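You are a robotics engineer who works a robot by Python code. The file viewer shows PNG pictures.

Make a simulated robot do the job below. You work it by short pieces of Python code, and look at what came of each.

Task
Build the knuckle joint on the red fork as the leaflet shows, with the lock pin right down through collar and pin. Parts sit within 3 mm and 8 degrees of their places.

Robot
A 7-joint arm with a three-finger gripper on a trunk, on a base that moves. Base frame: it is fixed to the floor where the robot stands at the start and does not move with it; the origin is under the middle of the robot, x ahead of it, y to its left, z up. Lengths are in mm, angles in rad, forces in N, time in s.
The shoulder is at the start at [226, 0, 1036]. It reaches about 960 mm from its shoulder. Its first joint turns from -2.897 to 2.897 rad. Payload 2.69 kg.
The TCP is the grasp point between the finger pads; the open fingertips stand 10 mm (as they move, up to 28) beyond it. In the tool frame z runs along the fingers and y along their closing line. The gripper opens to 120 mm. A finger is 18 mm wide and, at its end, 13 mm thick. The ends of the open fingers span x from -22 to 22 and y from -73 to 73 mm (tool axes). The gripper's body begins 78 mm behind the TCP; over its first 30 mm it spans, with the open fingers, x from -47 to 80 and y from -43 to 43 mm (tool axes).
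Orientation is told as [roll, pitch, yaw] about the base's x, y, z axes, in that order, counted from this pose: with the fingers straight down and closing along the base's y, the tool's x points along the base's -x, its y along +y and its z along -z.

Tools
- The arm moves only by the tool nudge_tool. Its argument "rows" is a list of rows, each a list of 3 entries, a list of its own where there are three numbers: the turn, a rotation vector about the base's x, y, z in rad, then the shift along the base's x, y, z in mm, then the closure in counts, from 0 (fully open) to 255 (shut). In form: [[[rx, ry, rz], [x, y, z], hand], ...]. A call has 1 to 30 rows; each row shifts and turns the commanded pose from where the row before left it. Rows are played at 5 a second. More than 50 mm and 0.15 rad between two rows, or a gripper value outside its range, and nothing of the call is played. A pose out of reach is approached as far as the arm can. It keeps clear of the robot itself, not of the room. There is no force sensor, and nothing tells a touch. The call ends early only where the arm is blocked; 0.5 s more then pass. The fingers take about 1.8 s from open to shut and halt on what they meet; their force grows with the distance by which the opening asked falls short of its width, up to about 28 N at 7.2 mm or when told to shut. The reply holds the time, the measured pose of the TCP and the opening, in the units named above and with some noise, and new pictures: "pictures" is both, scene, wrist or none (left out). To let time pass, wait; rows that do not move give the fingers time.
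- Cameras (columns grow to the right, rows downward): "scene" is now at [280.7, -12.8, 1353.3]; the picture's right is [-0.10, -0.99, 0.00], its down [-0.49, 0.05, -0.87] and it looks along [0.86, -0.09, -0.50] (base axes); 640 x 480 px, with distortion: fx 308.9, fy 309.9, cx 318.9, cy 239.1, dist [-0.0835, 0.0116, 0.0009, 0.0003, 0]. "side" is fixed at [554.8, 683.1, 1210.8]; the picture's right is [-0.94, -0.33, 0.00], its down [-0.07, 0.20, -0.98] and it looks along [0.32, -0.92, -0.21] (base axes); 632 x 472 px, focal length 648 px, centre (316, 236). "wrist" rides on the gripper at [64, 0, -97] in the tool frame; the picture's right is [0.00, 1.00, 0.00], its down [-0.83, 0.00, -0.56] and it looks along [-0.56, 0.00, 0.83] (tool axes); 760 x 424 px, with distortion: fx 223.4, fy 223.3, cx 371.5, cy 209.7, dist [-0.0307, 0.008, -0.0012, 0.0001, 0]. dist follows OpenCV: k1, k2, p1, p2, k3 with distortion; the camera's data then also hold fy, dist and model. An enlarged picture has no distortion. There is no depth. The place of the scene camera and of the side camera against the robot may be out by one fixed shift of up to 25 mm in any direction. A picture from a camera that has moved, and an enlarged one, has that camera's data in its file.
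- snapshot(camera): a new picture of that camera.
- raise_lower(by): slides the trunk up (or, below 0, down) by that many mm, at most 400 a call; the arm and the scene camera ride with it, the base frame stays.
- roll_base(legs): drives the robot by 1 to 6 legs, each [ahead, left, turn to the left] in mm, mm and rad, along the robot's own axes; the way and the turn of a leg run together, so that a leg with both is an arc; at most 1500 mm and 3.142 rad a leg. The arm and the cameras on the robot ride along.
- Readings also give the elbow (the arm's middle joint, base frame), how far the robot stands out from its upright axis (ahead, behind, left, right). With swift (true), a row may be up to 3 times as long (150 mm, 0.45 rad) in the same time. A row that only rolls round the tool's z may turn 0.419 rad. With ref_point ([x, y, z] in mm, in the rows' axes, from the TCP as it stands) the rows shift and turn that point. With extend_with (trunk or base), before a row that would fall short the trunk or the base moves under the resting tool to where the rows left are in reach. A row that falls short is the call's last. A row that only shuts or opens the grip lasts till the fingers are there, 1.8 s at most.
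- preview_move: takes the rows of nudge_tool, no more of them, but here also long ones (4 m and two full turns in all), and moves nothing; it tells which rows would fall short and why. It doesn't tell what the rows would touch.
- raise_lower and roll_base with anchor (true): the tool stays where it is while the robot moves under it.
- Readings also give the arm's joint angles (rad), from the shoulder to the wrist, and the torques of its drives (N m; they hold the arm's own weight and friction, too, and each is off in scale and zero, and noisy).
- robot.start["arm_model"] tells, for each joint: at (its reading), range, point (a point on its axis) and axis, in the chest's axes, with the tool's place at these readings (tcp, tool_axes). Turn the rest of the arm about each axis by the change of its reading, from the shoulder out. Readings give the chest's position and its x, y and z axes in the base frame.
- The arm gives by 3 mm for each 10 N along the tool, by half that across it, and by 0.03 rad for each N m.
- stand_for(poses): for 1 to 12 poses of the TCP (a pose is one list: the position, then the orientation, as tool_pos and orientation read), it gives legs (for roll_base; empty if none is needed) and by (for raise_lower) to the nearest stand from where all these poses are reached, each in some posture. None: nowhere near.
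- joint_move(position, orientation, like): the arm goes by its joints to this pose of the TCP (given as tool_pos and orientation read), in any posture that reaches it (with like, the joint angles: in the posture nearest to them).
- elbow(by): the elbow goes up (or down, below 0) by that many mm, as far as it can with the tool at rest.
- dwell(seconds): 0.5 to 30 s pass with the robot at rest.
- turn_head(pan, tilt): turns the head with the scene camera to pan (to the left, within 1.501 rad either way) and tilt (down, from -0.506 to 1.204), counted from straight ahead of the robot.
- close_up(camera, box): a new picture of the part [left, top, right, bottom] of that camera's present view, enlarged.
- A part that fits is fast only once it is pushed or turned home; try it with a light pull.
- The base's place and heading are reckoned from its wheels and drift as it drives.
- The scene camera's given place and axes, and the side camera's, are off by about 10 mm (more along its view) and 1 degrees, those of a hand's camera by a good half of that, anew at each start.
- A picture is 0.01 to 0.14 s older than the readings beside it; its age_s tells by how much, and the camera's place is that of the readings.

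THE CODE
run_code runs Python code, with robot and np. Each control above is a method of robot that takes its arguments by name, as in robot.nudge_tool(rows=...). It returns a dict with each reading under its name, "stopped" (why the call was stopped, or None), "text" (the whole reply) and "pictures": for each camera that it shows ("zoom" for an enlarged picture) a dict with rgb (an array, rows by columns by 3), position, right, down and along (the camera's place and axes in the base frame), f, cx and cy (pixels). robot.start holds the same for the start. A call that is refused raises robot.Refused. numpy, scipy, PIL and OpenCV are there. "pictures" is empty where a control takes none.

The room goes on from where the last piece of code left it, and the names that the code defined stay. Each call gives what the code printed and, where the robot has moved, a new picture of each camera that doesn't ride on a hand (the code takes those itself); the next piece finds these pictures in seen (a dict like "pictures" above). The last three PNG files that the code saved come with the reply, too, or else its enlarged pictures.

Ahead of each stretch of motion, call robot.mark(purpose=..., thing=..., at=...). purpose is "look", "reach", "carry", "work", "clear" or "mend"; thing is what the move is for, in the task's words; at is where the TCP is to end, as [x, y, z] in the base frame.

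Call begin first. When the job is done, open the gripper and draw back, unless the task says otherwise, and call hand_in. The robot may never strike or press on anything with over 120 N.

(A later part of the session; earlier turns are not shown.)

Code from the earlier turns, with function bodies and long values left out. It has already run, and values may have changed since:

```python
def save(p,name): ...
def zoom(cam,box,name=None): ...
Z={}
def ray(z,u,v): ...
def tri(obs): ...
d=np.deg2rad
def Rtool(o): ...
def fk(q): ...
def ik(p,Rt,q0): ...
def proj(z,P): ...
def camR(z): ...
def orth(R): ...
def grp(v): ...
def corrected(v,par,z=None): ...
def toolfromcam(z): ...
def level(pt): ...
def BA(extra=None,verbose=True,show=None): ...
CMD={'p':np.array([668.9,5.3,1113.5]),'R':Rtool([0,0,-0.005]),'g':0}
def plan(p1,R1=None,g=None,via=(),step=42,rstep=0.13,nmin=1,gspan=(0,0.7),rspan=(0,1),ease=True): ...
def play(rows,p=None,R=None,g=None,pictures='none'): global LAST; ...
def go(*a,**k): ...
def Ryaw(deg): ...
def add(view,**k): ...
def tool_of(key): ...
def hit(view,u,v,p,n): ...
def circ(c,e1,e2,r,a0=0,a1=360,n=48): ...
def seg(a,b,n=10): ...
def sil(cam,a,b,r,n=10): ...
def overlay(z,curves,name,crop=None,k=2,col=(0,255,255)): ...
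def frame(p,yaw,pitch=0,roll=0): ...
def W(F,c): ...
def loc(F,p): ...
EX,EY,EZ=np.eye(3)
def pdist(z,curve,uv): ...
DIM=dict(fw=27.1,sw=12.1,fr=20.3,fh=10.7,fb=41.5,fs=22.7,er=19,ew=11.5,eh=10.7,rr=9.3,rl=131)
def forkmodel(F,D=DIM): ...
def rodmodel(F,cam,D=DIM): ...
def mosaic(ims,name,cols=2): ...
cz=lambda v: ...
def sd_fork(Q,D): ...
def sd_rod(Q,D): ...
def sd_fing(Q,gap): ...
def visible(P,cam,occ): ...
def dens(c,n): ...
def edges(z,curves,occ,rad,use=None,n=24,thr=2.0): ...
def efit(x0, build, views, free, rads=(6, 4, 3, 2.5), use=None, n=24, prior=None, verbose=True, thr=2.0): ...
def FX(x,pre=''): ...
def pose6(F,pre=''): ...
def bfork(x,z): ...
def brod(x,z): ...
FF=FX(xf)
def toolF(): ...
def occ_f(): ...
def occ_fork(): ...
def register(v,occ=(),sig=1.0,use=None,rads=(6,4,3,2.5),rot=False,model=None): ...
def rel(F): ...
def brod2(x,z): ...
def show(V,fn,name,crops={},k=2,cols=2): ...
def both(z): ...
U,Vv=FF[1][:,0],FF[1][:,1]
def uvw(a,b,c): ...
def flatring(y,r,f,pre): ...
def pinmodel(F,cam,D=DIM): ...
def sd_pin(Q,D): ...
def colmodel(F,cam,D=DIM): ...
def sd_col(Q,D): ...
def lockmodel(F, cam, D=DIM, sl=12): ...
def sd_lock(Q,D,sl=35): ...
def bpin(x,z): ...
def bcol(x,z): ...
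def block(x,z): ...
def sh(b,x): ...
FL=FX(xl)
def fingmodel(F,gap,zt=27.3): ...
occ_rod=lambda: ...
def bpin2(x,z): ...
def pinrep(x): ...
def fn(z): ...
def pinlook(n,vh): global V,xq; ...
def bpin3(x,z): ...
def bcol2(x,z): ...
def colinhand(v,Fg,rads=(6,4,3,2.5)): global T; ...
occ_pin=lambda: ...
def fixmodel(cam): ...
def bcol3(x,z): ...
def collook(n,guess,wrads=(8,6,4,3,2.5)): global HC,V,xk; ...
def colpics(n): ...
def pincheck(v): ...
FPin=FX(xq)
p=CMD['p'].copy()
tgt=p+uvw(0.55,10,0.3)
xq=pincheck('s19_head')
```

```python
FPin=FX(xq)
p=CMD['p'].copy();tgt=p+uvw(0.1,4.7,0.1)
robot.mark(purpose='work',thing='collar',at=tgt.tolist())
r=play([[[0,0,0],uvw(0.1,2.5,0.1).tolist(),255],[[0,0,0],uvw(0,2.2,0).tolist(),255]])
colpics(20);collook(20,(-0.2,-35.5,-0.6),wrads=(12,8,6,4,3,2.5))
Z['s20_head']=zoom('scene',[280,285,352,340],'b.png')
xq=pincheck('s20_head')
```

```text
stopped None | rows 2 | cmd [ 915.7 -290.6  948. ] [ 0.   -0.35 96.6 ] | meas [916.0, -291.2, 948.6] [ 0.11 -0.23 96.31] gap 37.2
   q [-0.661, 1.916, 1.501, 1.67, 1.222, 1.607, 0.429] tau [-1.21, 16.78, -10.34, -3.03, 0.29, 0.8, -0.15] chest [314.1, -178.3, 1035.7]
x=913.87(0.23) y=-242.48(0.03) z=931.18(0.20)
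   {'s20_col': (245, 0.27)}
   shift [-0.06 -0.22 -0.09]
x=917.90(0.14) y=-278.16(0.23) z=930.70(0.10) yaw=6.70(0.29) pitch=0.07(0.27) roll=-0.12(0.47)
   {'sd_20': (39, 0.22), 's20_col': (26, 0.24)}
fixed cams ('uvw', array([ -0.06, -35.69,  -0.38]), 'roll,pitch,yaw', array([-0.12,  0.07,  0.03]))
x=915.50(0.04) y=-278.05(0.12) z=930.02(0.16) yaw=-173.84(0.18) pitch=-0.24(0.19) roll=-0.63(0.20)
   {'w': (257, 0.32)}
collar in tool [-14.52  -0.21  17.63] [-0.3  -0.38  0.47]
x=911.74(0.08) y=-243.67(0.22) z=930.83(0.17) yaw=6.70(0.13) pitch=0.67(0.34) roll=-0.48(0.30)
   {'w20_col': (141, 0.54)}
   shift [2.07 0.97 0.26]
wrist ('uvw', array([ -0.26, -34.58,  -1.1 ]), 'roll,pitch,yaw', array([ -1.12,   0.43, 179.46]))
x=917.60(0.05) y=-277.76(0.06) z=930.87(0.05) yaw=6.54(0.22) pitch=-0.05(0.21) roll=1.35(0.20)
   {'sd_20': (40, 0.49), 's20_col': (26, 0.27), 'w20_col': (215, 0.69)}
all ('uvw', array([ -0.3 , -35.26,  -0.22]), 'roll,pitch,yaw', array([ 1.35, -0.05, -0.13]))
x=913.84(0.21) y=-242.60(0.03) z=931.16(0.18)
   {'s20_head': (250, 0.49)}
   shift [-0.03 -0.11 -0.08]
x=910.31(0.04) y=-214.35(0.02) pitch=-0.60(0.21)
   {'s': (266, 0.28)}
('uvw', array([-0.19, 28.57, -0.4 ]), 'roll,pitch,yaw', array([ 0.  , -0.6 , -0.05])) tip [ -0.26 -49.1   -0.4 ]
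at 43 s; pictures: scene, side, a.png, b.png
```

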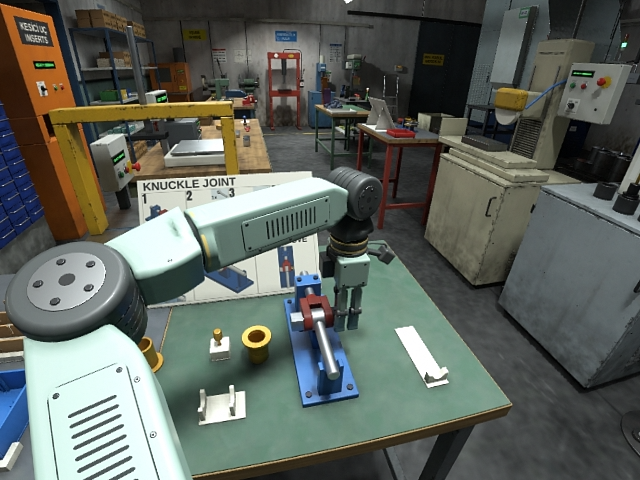

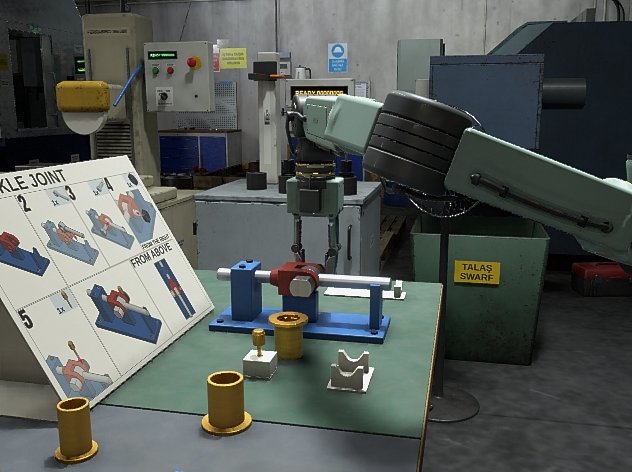

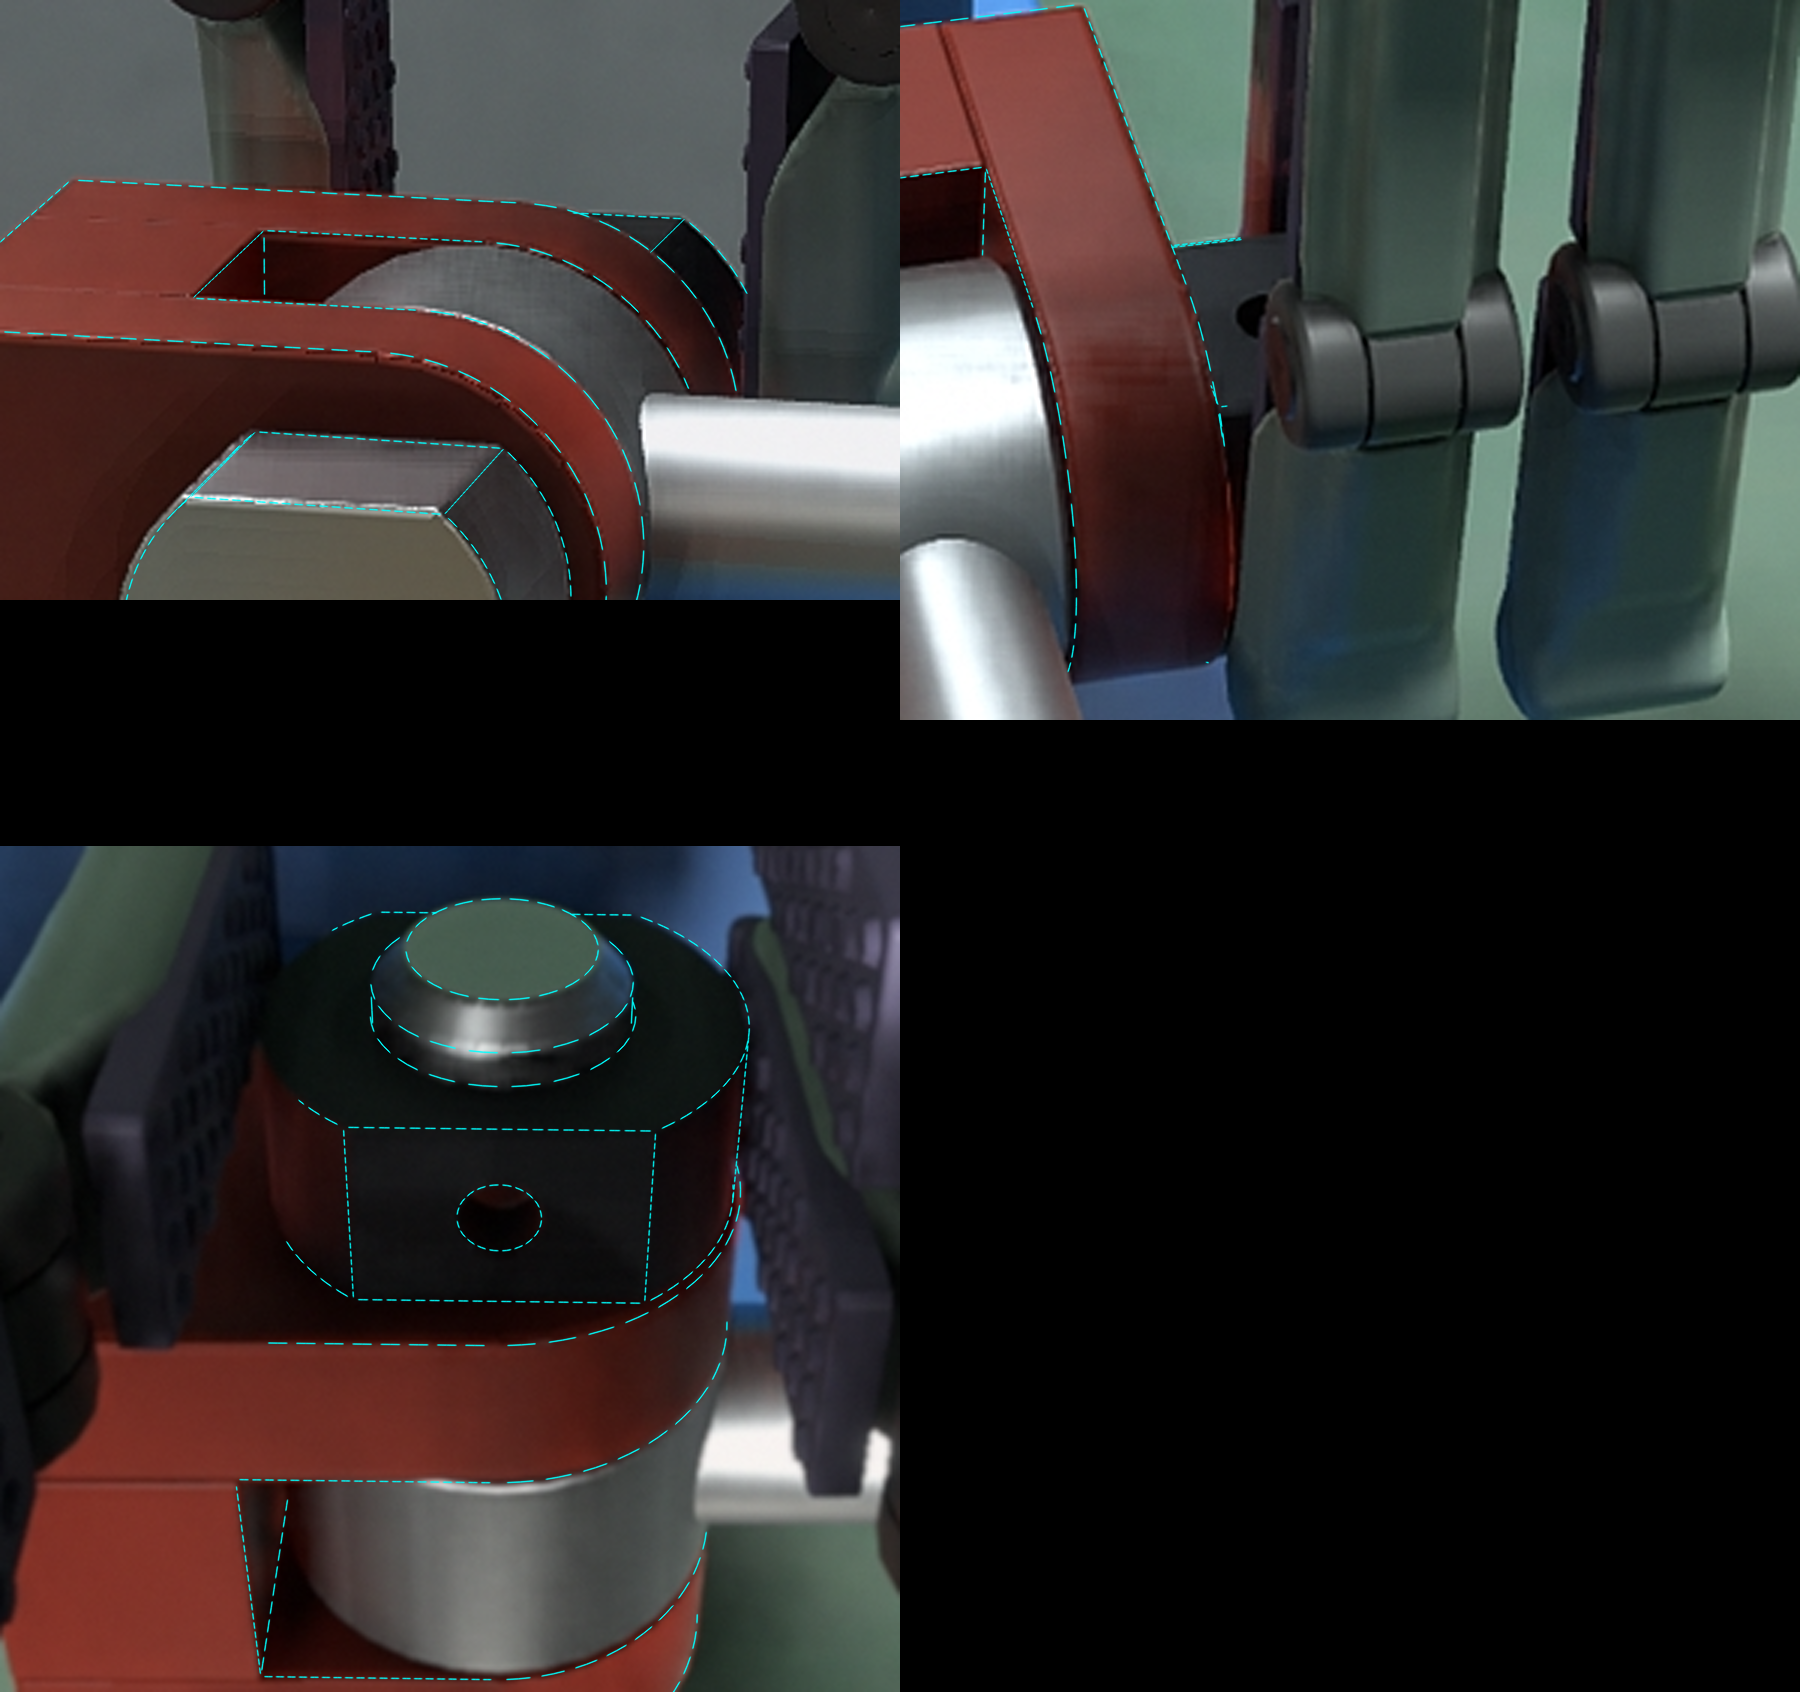

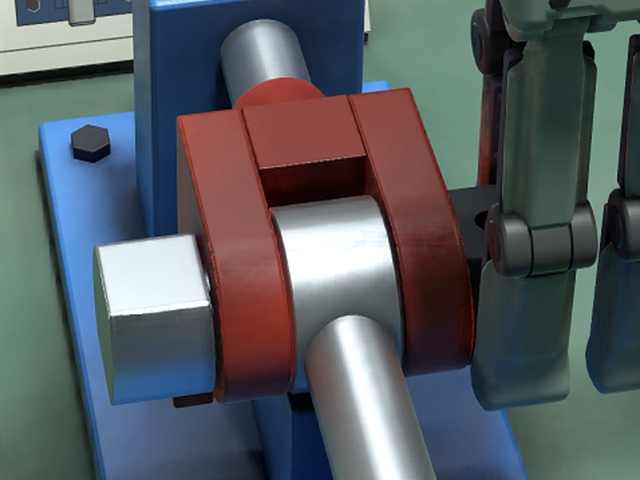

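```python
p=CMD['p'].copy()
robot.mark(purpose='clear',thing='collar',at=(p+uvw(0,-3,10)).tolist())
play([[[0,0,0],[0,0,0],152]])
tgt=p+uvw(0,50.3+32.4-0.6,45)
robot.mark(purpose='reach',thing='lock pin',at=tgt.tolist())
r=go(tgt,Ryaw(96.6),g=170,via=[p+uvw(0,-3,14),p+uvw(0,-2,34),p+uvw(0,22,45)],step=20,gspan=(0.5,1))
Z['w21_hole']=zoom('wrist',[305,20,432,91],'a.png')
Z['w21_all']=zoom('wrist',[260,0,480,170],'b.png')
Z['s21_col']=zoom('scene',[290,285,362,340],'c.png')
Z['sd_21']=zoom('side',[250,235,355,314])
```

```text
stopped None | rows 1 | cmd [ 915.7 -290.6  948. ] [ 0.   -0.35 96.6 ] | meas [918.1, -289.3, 948.4] [ 6.000e-02 -2.300e-01  9.666e+01] gap 48.6
   q [-0.665, 1.916, 1.501, 1.67, 1.222, 1.607, 0.426] tau [0.28, 16.17, -11.19, -3.05, -0.07, -0.05, -0.09] chest [314.2, -178.1, 1035.7]
stopped None | rows 9 | cmd [ 906.2 -209.1  993. ] [ 0.   0.  96.6] | meas [907.5, -208.2, 993.8] [ 6.000e-02 -1.700e-01  9.654e+01] gap 40.1
   q [-0.859, 1.948, 1.398, 1.691, 1.173, 1.688, 0.562] tau [0.07, 15.33, -10.55, -3.22, -0.11, 0.06, -0.1] chest [314.0, -178.1, 1035.8]
at 46 s; pictures: scene, side, a.png, b.png, c.png
```

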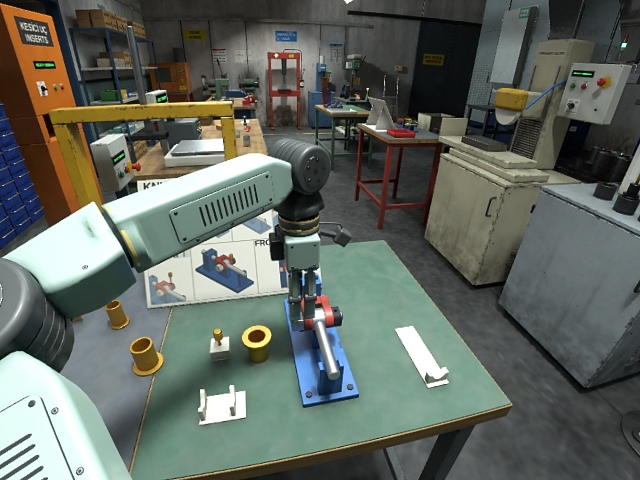

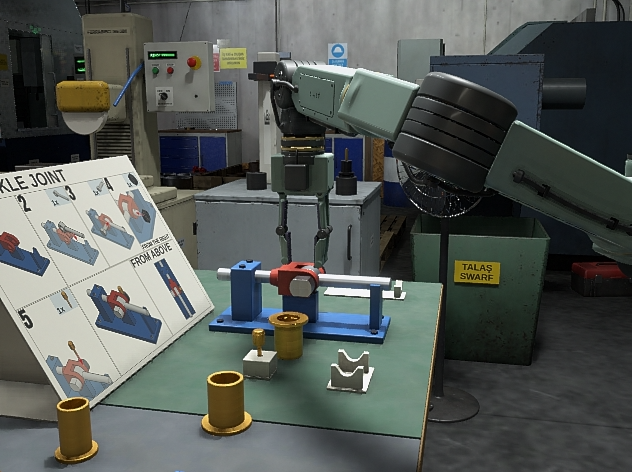

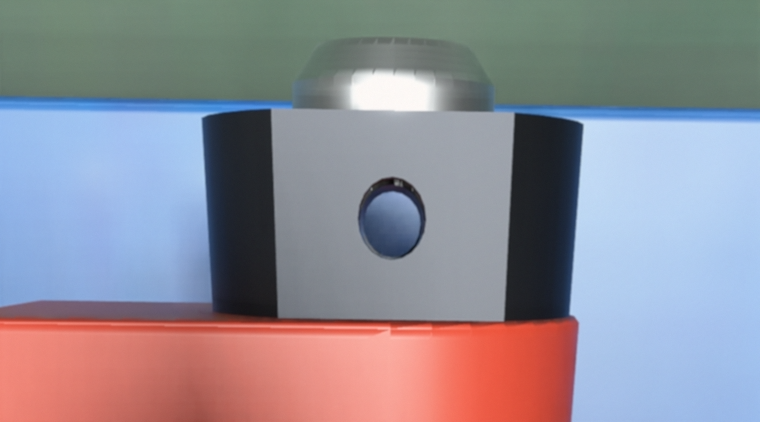

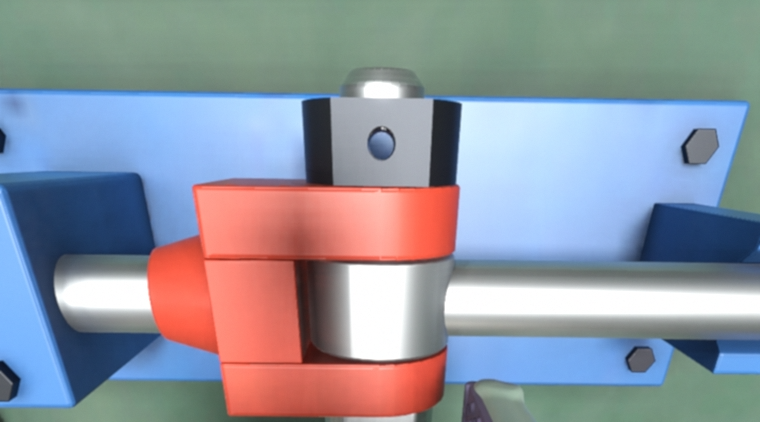

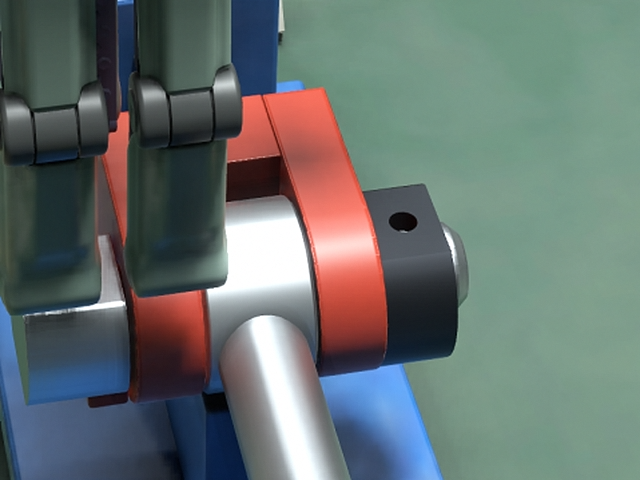

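```python
Fg=frame(FF[0]+uvw(-0.1,-35.4,-0.7),6.67);oc=[occ_f(),occ_rod(),occ_pin(),(Fg,lambda Q:sd_col(Q,DIM))]
V={'sd_21':cz('sd_21'),'s21_col':register('s21_col',oc,sig=.3)}
zw=register('w21_all',oc,sig=2,rads=(12,8,6,4,3,2.5),model=fixmodel(cz('w21_all')['position']),rot=True,use=lambda v,k:not k.startswith(('hole','p_h')))
V['w21_all']=zw
xk,E=efit({**DIM,**pose6(Fg)},bcol3,V,['x','y','z','yaw','pitch','roll'],rads=(5,3,2.5),thr=1.0);FCol=FX(xk);print(rel(FCol),'hole',loc(FF,W(FCol,[0,0,DIM['cf']])).round(2),'camera',loc(FF,zw['position']).round(1))
overlay(Z['w21_hole'],[],'c.png',(330,160,455,280),7)
p=CMD['p'].copy();tgt=np.array([910.8,-51.0,950.])
robot.mark(purpose='reach',thing='lock pin',at=tgt.tolist())
r=go(tgt,via=[[908,-140,988],[910.3,-72,968]],step=36)
Z['w22_lock']=zoom('wrist',[310,120,440,230],'a.png')
Z['sd_22']=zoom('side',[205,285,310,385],'b.png')
Z['s22_lock']=zoom('scene',[185,295,255,365])
```

```text
x=913.77(0.21) y=-242.65(0.04) z=931.10(0.19)
   {'s21_col': (160, 0.48)}
   shift [ 0.04 -0.06 -0.02]
x=912.78(0.06) y=-241.51(0.05) z=929.78(0.14) yaw=6.53(0.07) pitch=0.18(0.24) roll=0.36(0.10)
   {'w21_all': (239, 0.26)}
   shift [ 1.03 -1.19  1.3 ]
x=917.66(0.04) y=-277.91(0.05) z=930.39(0.04) yaw=6.76(0.11) pitch=-0.15(0.14) roll=0.13(0.21)
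   {'sd_21': (8, 0.59), 's21_col': (187, 0.26), 'w21_all': (215, 0.52)}
('uvw', array([ -0.27, -35.41,  -0.69]), 'roll,pitch,yaw', array([ 0.13, -0.15,  0.09])) hole [ -0.31 -35.45  14.77] camera [ -1.  -33.8 160.4]
stopped None | rows 6 | cmd [910.8 -51.  950. ] [ 0.   0.  96.6] | meas [912.9, -52.5, 949.7] [ 0.11 -0.17 96.54] gap 40.1
   q [-1.126, 1.841, 1.433, 1.667, 1.286, 1.682, 0.874] tau [0.34, 17.02, -10.69, -2.12, 0.07, 0.0, -0.12] chest [314.1, -178.2, 1035.7]
at 48 s; pictures: scene, side, c.png, a.png, b.png
```

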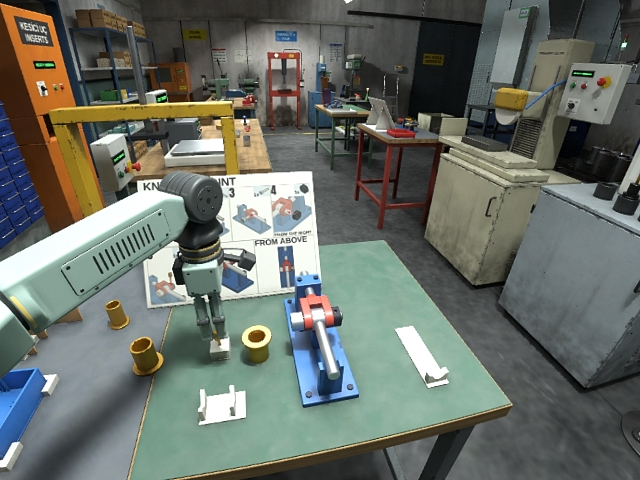

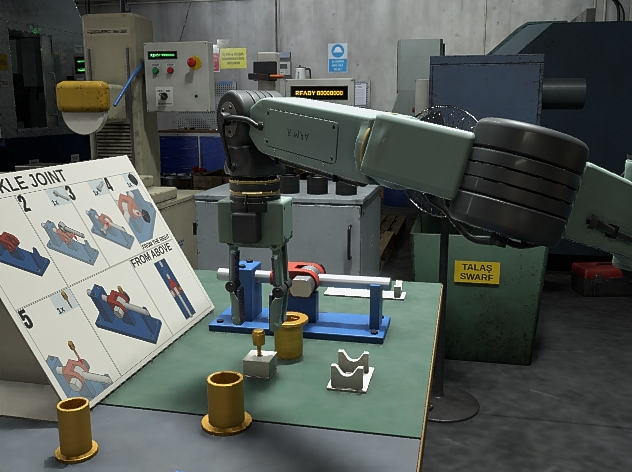

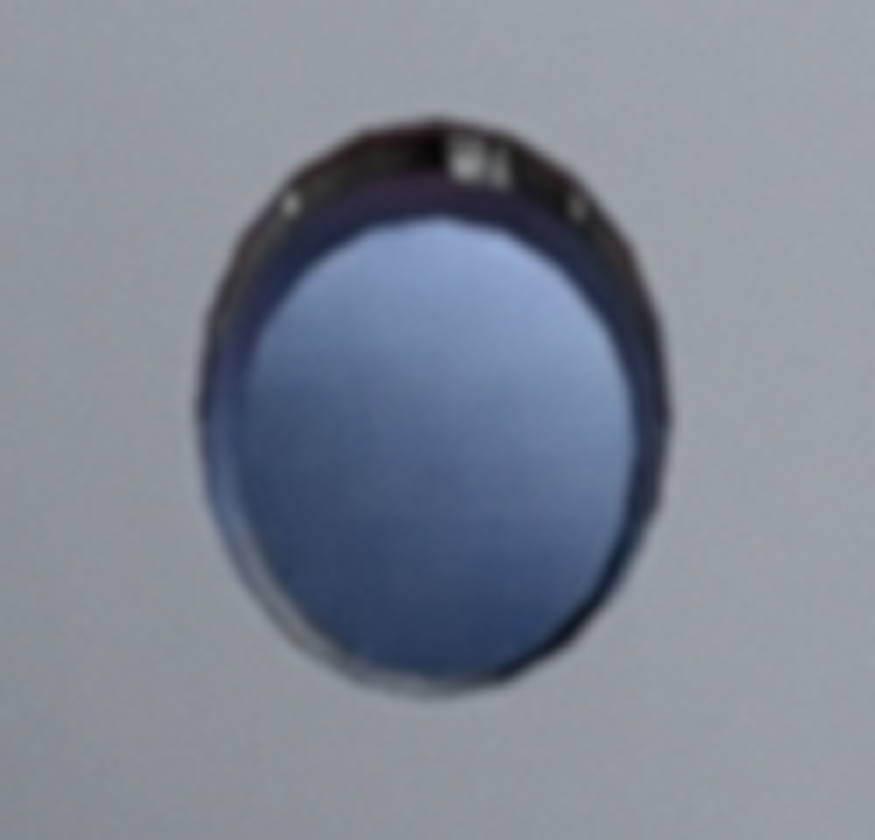

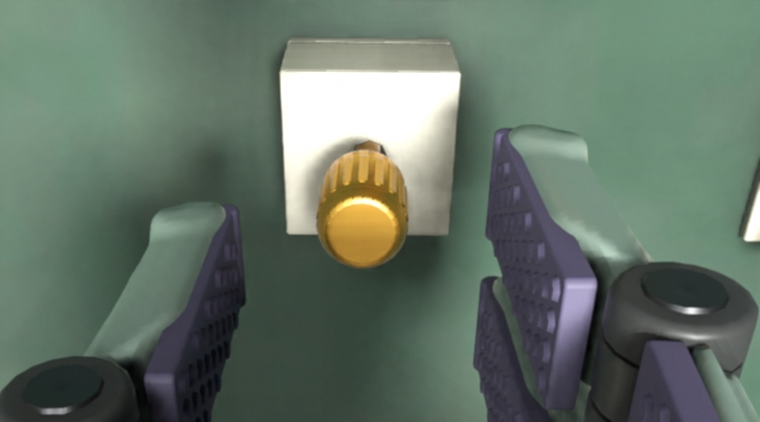

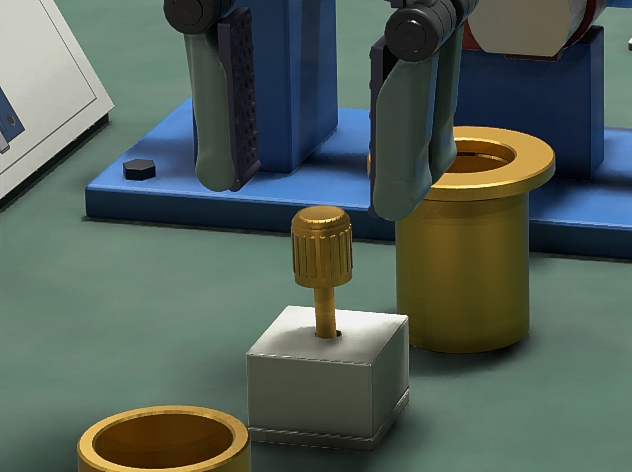

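```python
T=toolfromcam(Z['w22_lock'])
ptop=hit('w22_lock',362,233,[0,0,911.3],EZ);print('top in tool',loc(T,ptop),ptop,'from fixed',loc(T,W(FL,[0,0,DIM['kl']])))
x0={**DIM,**pose6((ptop-FL[1][:,2]*DIM['kl'],FL[1]))}
xl2,E=efit(x0,block,{'w':cz('w22_lock')},['x','y','z'],rads=(5,3,2.5));print(loc(T,W(FX(xl2),[0,0,12])))
for u,v,y in [(498,130,20),(485,233,20),(481,279,20),(474,363,20),(238,207,-20),(246,303,-20)]:
    print(loc(T,hit('w22_lock',u,v,T[0]+T[1][:,2]*28.5,T[1][:,2])).round(1))
z=cz('s22_lock')
mosaic([overlay(cz('sd_22'),fingmodel(T,40,28.5)+list(lockmodel(FL,cz('sd_22')['position']).values()),None,(170,0,480,350),2.4),overlay(z,fingmodel(T,40,28.5)+list(lockmodel(FL,z['position']).values()),None,(120,60,480,420),2.4)],'a.png')
```

```text
top in tool [-0.97441814 -0.17277998 38.17083778] [914.69129858 -51.96020812 911.3       ] from fixed [-1.73150172  1.0199764  38.15119824]
x=914.49(0.03) y=-52.66(0.20) z=893.27(0.44)
   {'w': (83, 0.26)}
[-0.30228178 -0.15435402 44.20483756]
[21.5 20.5 28.5]
[ 4.1 20.  28.5]
[-4.6 20.1 28.5]
[-22.2  20.2  28.5]
[  8.5 -20.1  28.5]
[ -9.6 -20.2  28.5]
at 48 s; pictures: a.png
```

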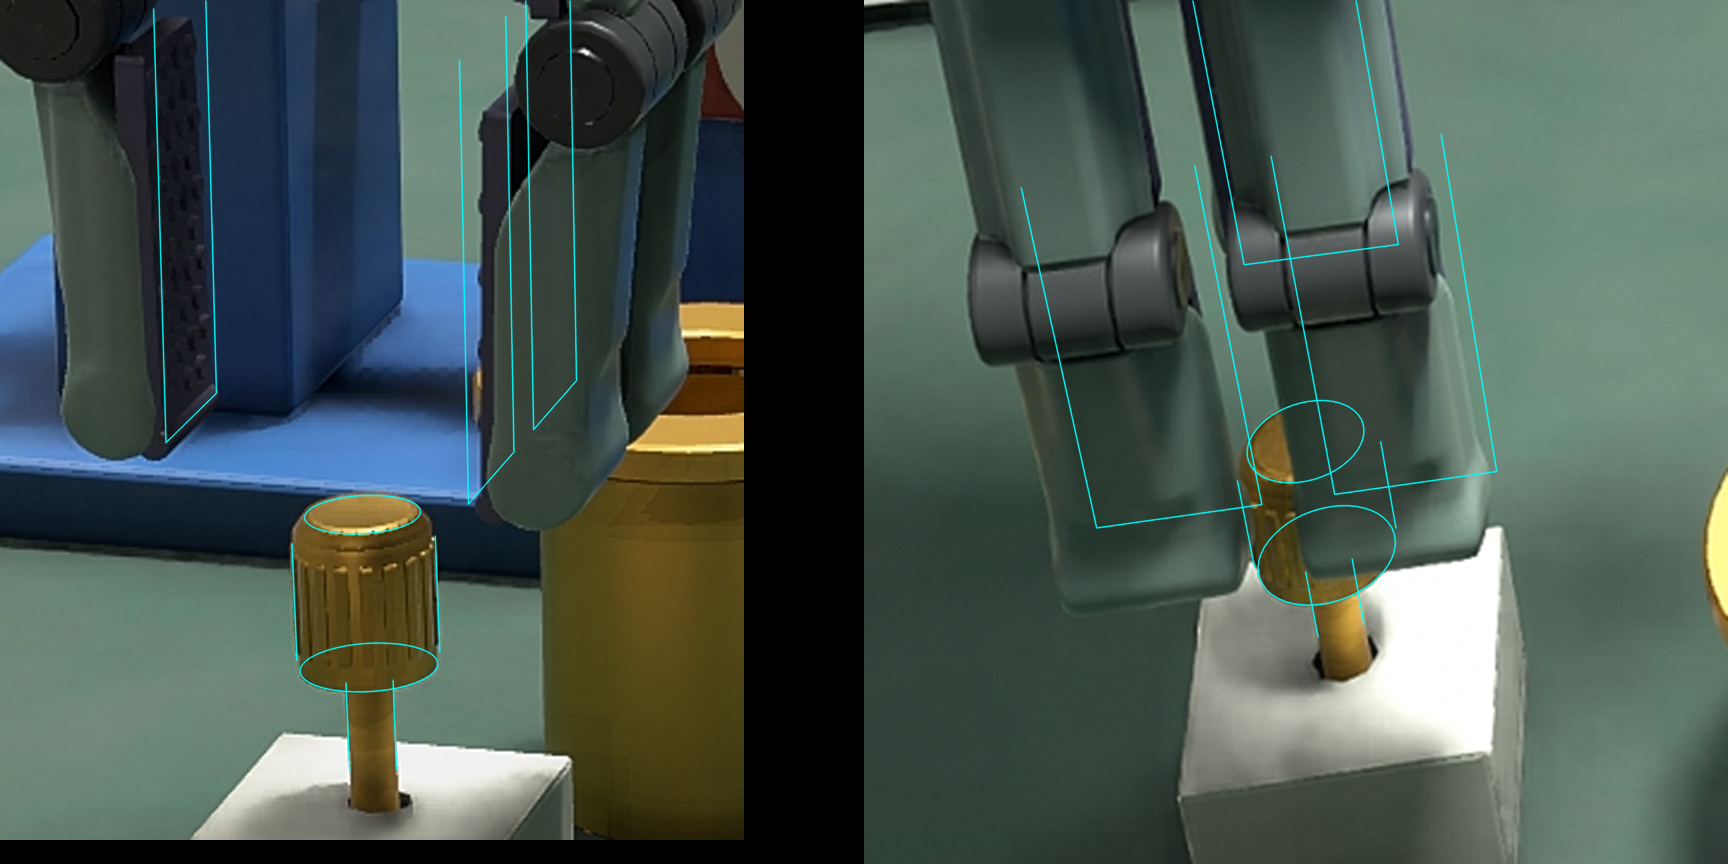

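```python
tgt=CMD['p']+uvw(0,0.4,-22.4)
robot.mark(purpose='reach',thing='lock pin',at=tgt.tolist())
r=play(plan(tgt,g=205,step=9,gspan=(0,1))[0]+[[[0,0,0],[0,0,0],255]])
Z['w23_lock']=zoom('wrist',[310,130,440,240],'a.png')
Z['sd_23']=zoom('side',[205,295,310,385],'b.png')
Z['s23_lock']=zoom('scene',[185,300,255,365],'c.png')
```

```text
stopped None | rows 5 | cmd [910.8 -50.6 927.6] [ 0.   0.  96.6] | meas [912.1, -52.2, 929.0] [-6.000e-02 -2.900e-01  9.654e+01] gap 14.8
   q [-1.133, 1.815, 1.459, 1.695, 1.316, 1.651, 0.866] tau [-0.01, 16.36, -11.14, -1.99, -0.06, 0.01, -0.14] chest [314.1, -178.1, 1035.7]
at 50 s; pictures: scene, side, a.png, b.png, c.png
```

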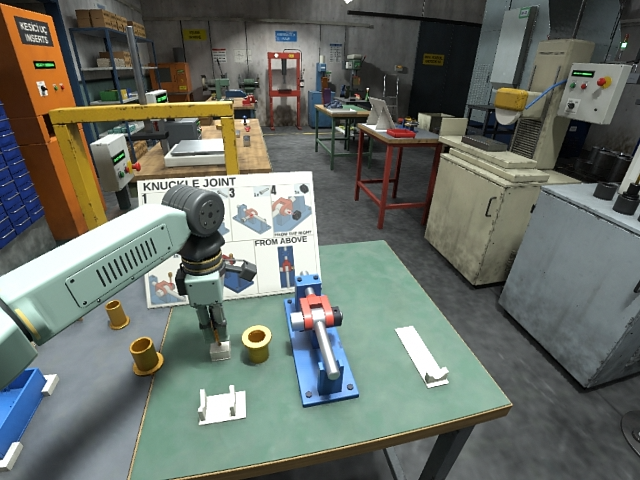

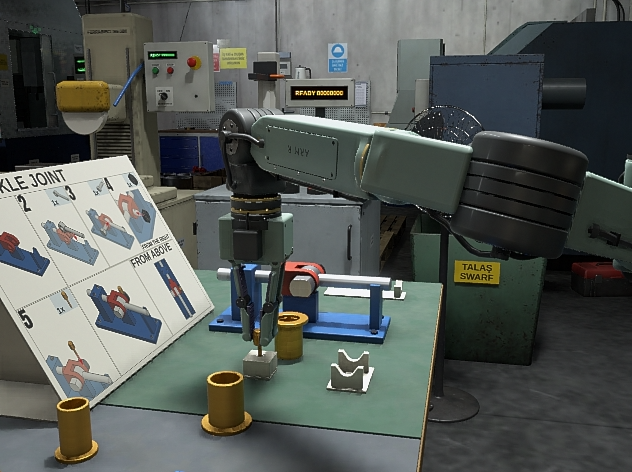

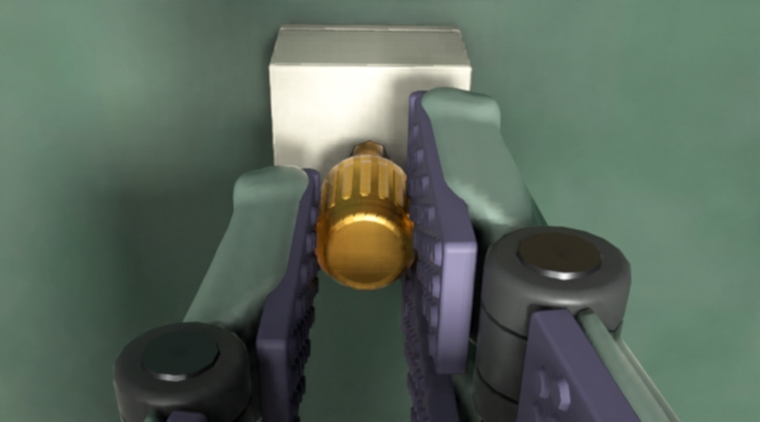

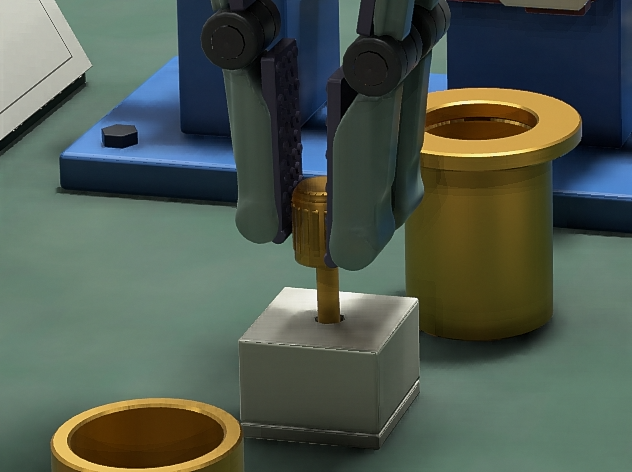

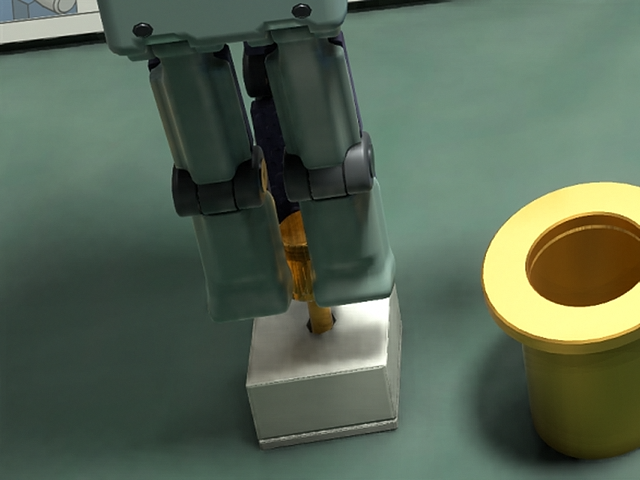

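```python
p=CMD['p'].copy();tgt=np.array([914.5,-277.,1026.])
rows=[[[0,0,0],[0,0,6],255],[[0,0,0],[0,0,11],255],[[0,0,0],[0,0,15],255]]
keep=dict(CMD);CMD['p']=p+[0,0,32]
rows+=plan(tgt,via=[p+[0,-4,58],[912,-125,1035],[914,-245,1048],[914.5,-274,1039]],step=36)[0];CMD.update(keep)
print(len(rows),robot.preview_move(rows=rows)['text'],np.round([r_[1] for r_ in rows],1).tolist())
robot.mark(purpose='carry',thing='lock pin',at=tgt.tolist())
r=play(rows)
def lockpics(n,sv=True):
    Z['w%d_lock'%n]=zoom('wrist',[305,125,432,215],'a.png' if sv else None)
    Z['sd_%d'%n]=zoom('side',[255,215,360,294],'b.png' if sv else None)
    Z['s%d_lock'%n]=zoom('scene',[295,270,375,335],'c.png' if sv else None)
lockpics(24)
```

```text
14 every row is in reach [[0.0, 0.0, 6.0], [0.0, 0.0, 11.0], [0.0, 0.0, 15.0], [0.0, -1.6, 15.8], [0.0, -5.8, 17.5], [0.3, -17.8, 18.7], [0.5, -28.6, 16.6], [0.5, -29.8, 8.7], [0.5, -31.1, 5.2], [0.5, -32.0, 3.7], [0.5, -29.9, 1.9], [0.5, -26.3, -0.4], [0.3, -20.0, -7.5], [0.0, -3.6, -13.7]]
stopped None | rows 14 | cmd [ 914.5 -277.  1026. ] [ 0.   0.  96.6] | meas [917.1, -276.6, 1026.3] [-6.000e-02 -1.700e-01  9.654e+01] gap 14.8
   q [-0.681, 2.009, 1.407, 1.571, 1.127, 1.721, 0.49] tau [-0.09, 15.84, -10.44, -4.18, 0.02, 0.01, -0.05] chest [314.1, -178.2, 1035.8]
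at 53 s; pictures: scene, side, a.png, b.png, c.png
```

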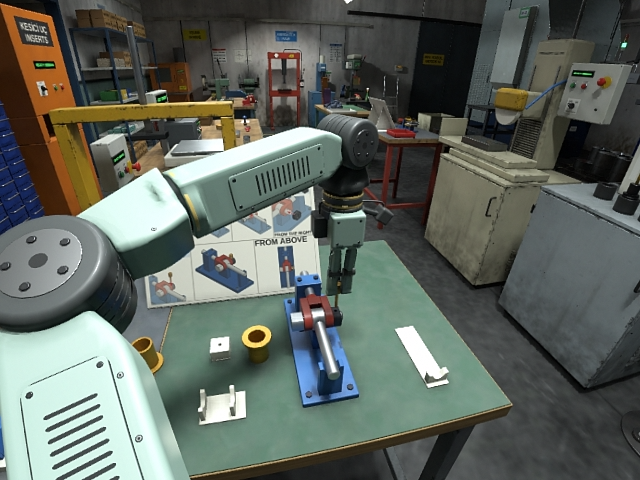

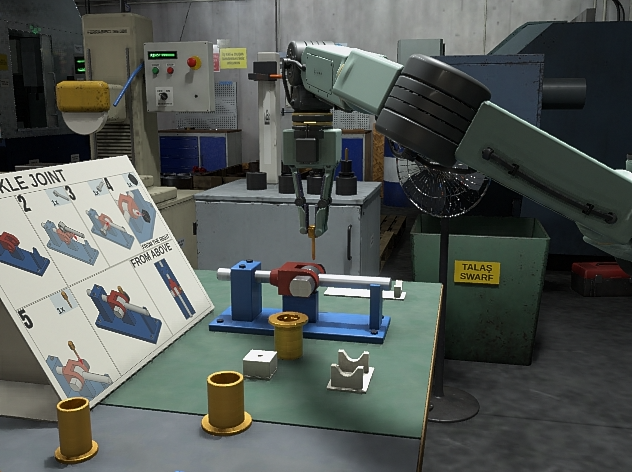

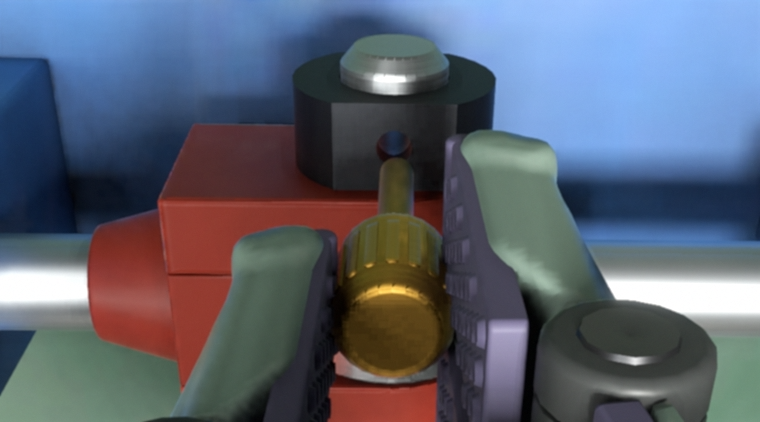

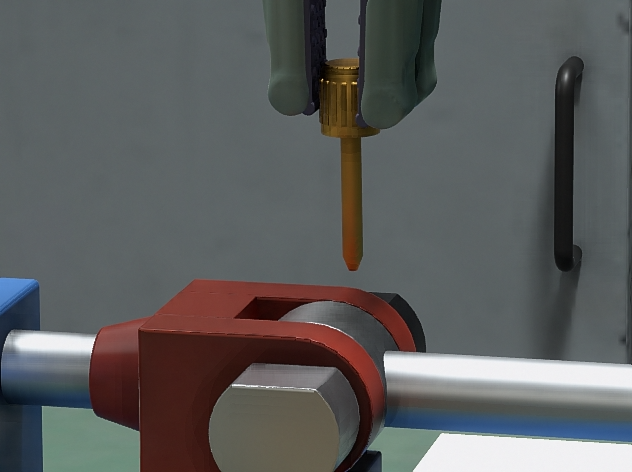

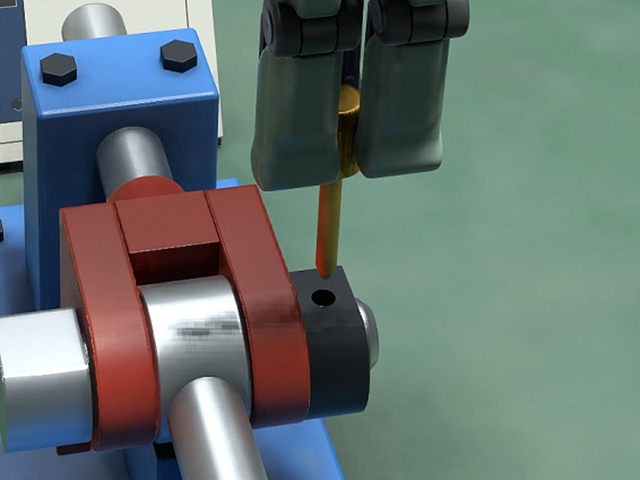

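```python
occ_col=lambda:(FCol,lambda Q:sd_col(Q,DIM))
DIM.update(sl=37.5,tc=4.,tr=1.0)
def lockmodel2(F,cam,D):
    c=loc(F,cam);o={}
    o['s1'],o['s2']=sil(c,[0,0,-1],[0,0,-D['sl']+D['tc']],D['ks']);t1,t2=sil(c,[0,0,-D['sl']],[0,0,-D['sl']+1],D['tr'])
    a,b=(t1,t2) if np.linalg.norm(t1[0]-o['s1'][-1])<np.linalg.norm(t2[0]-o['s1'][-1]) else (t2,t1)
    o['c1']=seg(o['s1'][-1],a[0]);o['c2']=seg(o['s2'][-1],b[0]);o['tip']=circ([0,0,-D['sl']],EX,EY,D['tr'])
    o['h1'],o['h2']=sil(c,[0,0,2],[0,0,D['kl']-3],D['kr']);o['top']=circ([0,0,D['kl']],EX,EY,D['kr']-D['kc']);o['bot']=circ([0,0,0.7],EX,EY,D['kr']-0.3)
    return {k:W(F,c) for k,c in o.items()}
def block2(x,z): F=FX(x);return lockmodel2(F,z['position'],x),[(F,lambda Q:sd_lock(Q,x,x['sl']-x['tc'])),occ_f(),occ_fork(),occ_col()]
HOLE=W(FCol,[0,0,DIM['cf']])
def locklook(n,Fg,free=(),rads=(6,4,3,2.5)):
    global V,xo
    oc=[occ_f(),occ_rod(),occ_pin(),occ_col()]
    s,sd_,w='s%d_lock'%n,'sd_%d'%n,'w%d_lock'%n
    V={sd_:cz(sd_),s:register(s,oc,sig=.3)}
    xo,E=efit({**DIM,**pose6(Fg)},block2,V,['x','y','z','pitch','roll']+list(free),rads=rads,thr=1.5);F=FX(xo)
    print(rel(F),'tip-hole',((W(F,[0,0,-xo['sl']])-HOLE)@FF[1]).round(2),'head-hole',((F[0]-HOLE)@FF[1]).round(2))
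    def fn(z):
        c,o=block2(xo,z);return list(c.values())+list(colmodel(FCol,z['position']).values()),o
    show(V,fn,'a.png',{sd_:(260,40,460,380),s:(240,70,420,420)},k=3)
tip,e=tri([(cz('sd_24'),353,270),(cz('s24_lock'),325,277)]);print((tip-HOLE)@FF[1],e)
locklook(24,frame(tip+[0,0,37.5],6.67),free=['sl','tc','tr','ks'])
```

```text
[-0.49698289  0.19511583  7.69106078] [0.2, 0.2]
x=913.82(0.20) y=-242.56(0.03) z=931.07(0.18)
   {'s24_lock': (255, 0.27)}
   shift [-0.01 -0.15  0.01]
x=917.92(0.09) y=-277.94(0.12) z=991.19(0.09) pitch=0.81(0.16) roll=0.05(0.24) sl=37.74(0.13) tc=4.09(0.20) tr=1.04(0.06) ks=2.72(0.03)
   {'sd_24': (147, 0.26), 's24_lock': (107, 0.33)}
('uvw', array([-2.000e-02, -3.547e+01,  6.011e+01]), 'roll,pitch,yaw', array([ 0.05,  0.81, -0.  ])) tip-hole [-0.24  0.    7.6 ] head-hole [ 2.900e-01 -3.000e-02  4.534e+01]
at 53 s; pictures: a.png
```

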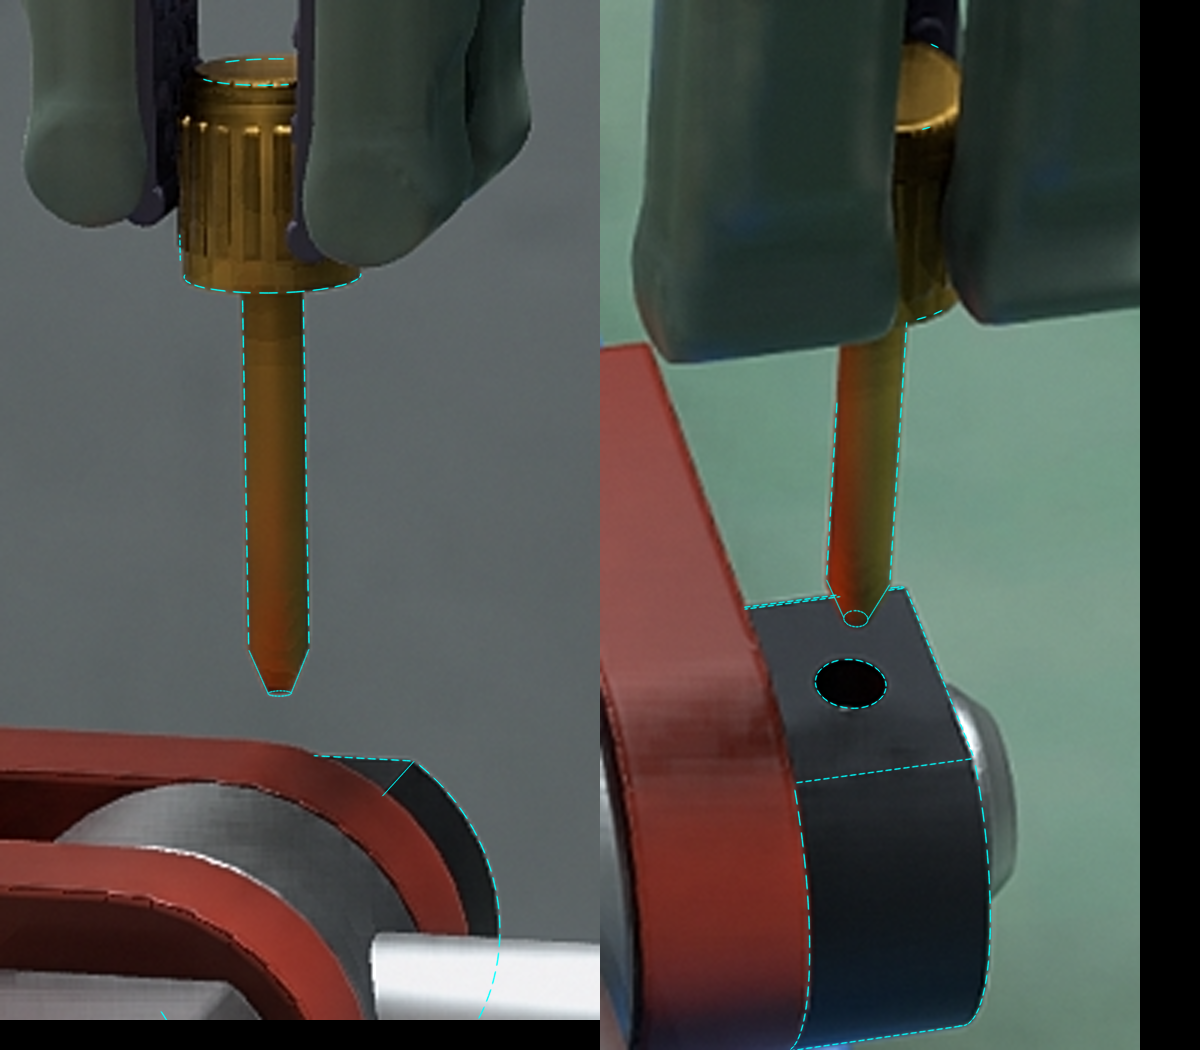

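```python
for k in ['sl','tc','tr','ks']: DIM[k]=xo[k]
p=CMD['p'].copy();tgt=p+uvw(-0.85,0.25,-20)
robot.mark(purpose='work',thing='lock pin',at=tgt.tolist())
r=play([[(Vv*d(-0.85)).tolist(),uvw(-0.85,0.25,-3).tolist(),255],[[0,0,0],[0,0,-4],255]]+[[[0,0,0],[0,0,-3.25],255]]*4)
lockpics(25);locklook(25,frame(HOLE+uvw(0,0.2,25.3),6.67))
save(Z['w25_lock'],'b.png');save(Z['s25_lock'],'c.png')
```

```text
stopped None | rows 6 | cmd [ 913.6 -276.9 1006. ] [-0.85 -0.   96.6 ] | meas [914.1, -277.7, 1007.0] [-0.97  0.17 96.66] gap 14.8
   q [-0.7, 1.988, 1.421, 1.627, 1.159, 1.677, 0.469] tau [-0.27, 15.1, -11.01, -3.3, -0.04, -0.03, -0.03] chest [314.2, -178.1, 1035.7]
x=913.85(0.21) y=-242.47(0.03) z=931.01(0.19)
   {'s25_lock': (238, 0.27)}
   shift [-0.04 -0.24  0.08]
x=917.12(0.09) y=-277.25(0.15) z=971.56(0.10) pitch=-0.44(0.31) roll=-1.04(0.39)
   {'sd_25': (64, 0.04), 's25_lock': (18, 0.59)}
('uvw', array([ -0.72, -34.69,  40.48]), 'roll,pitch,yaw', array([-1.04, -0.44, -0.  ])) tip-hole [ -0.13   0.07 -12.02] head-hole [-0.41  0.76 25.71]
at 55 s; pictures: scene, side, a.png, b.png, c.png
```

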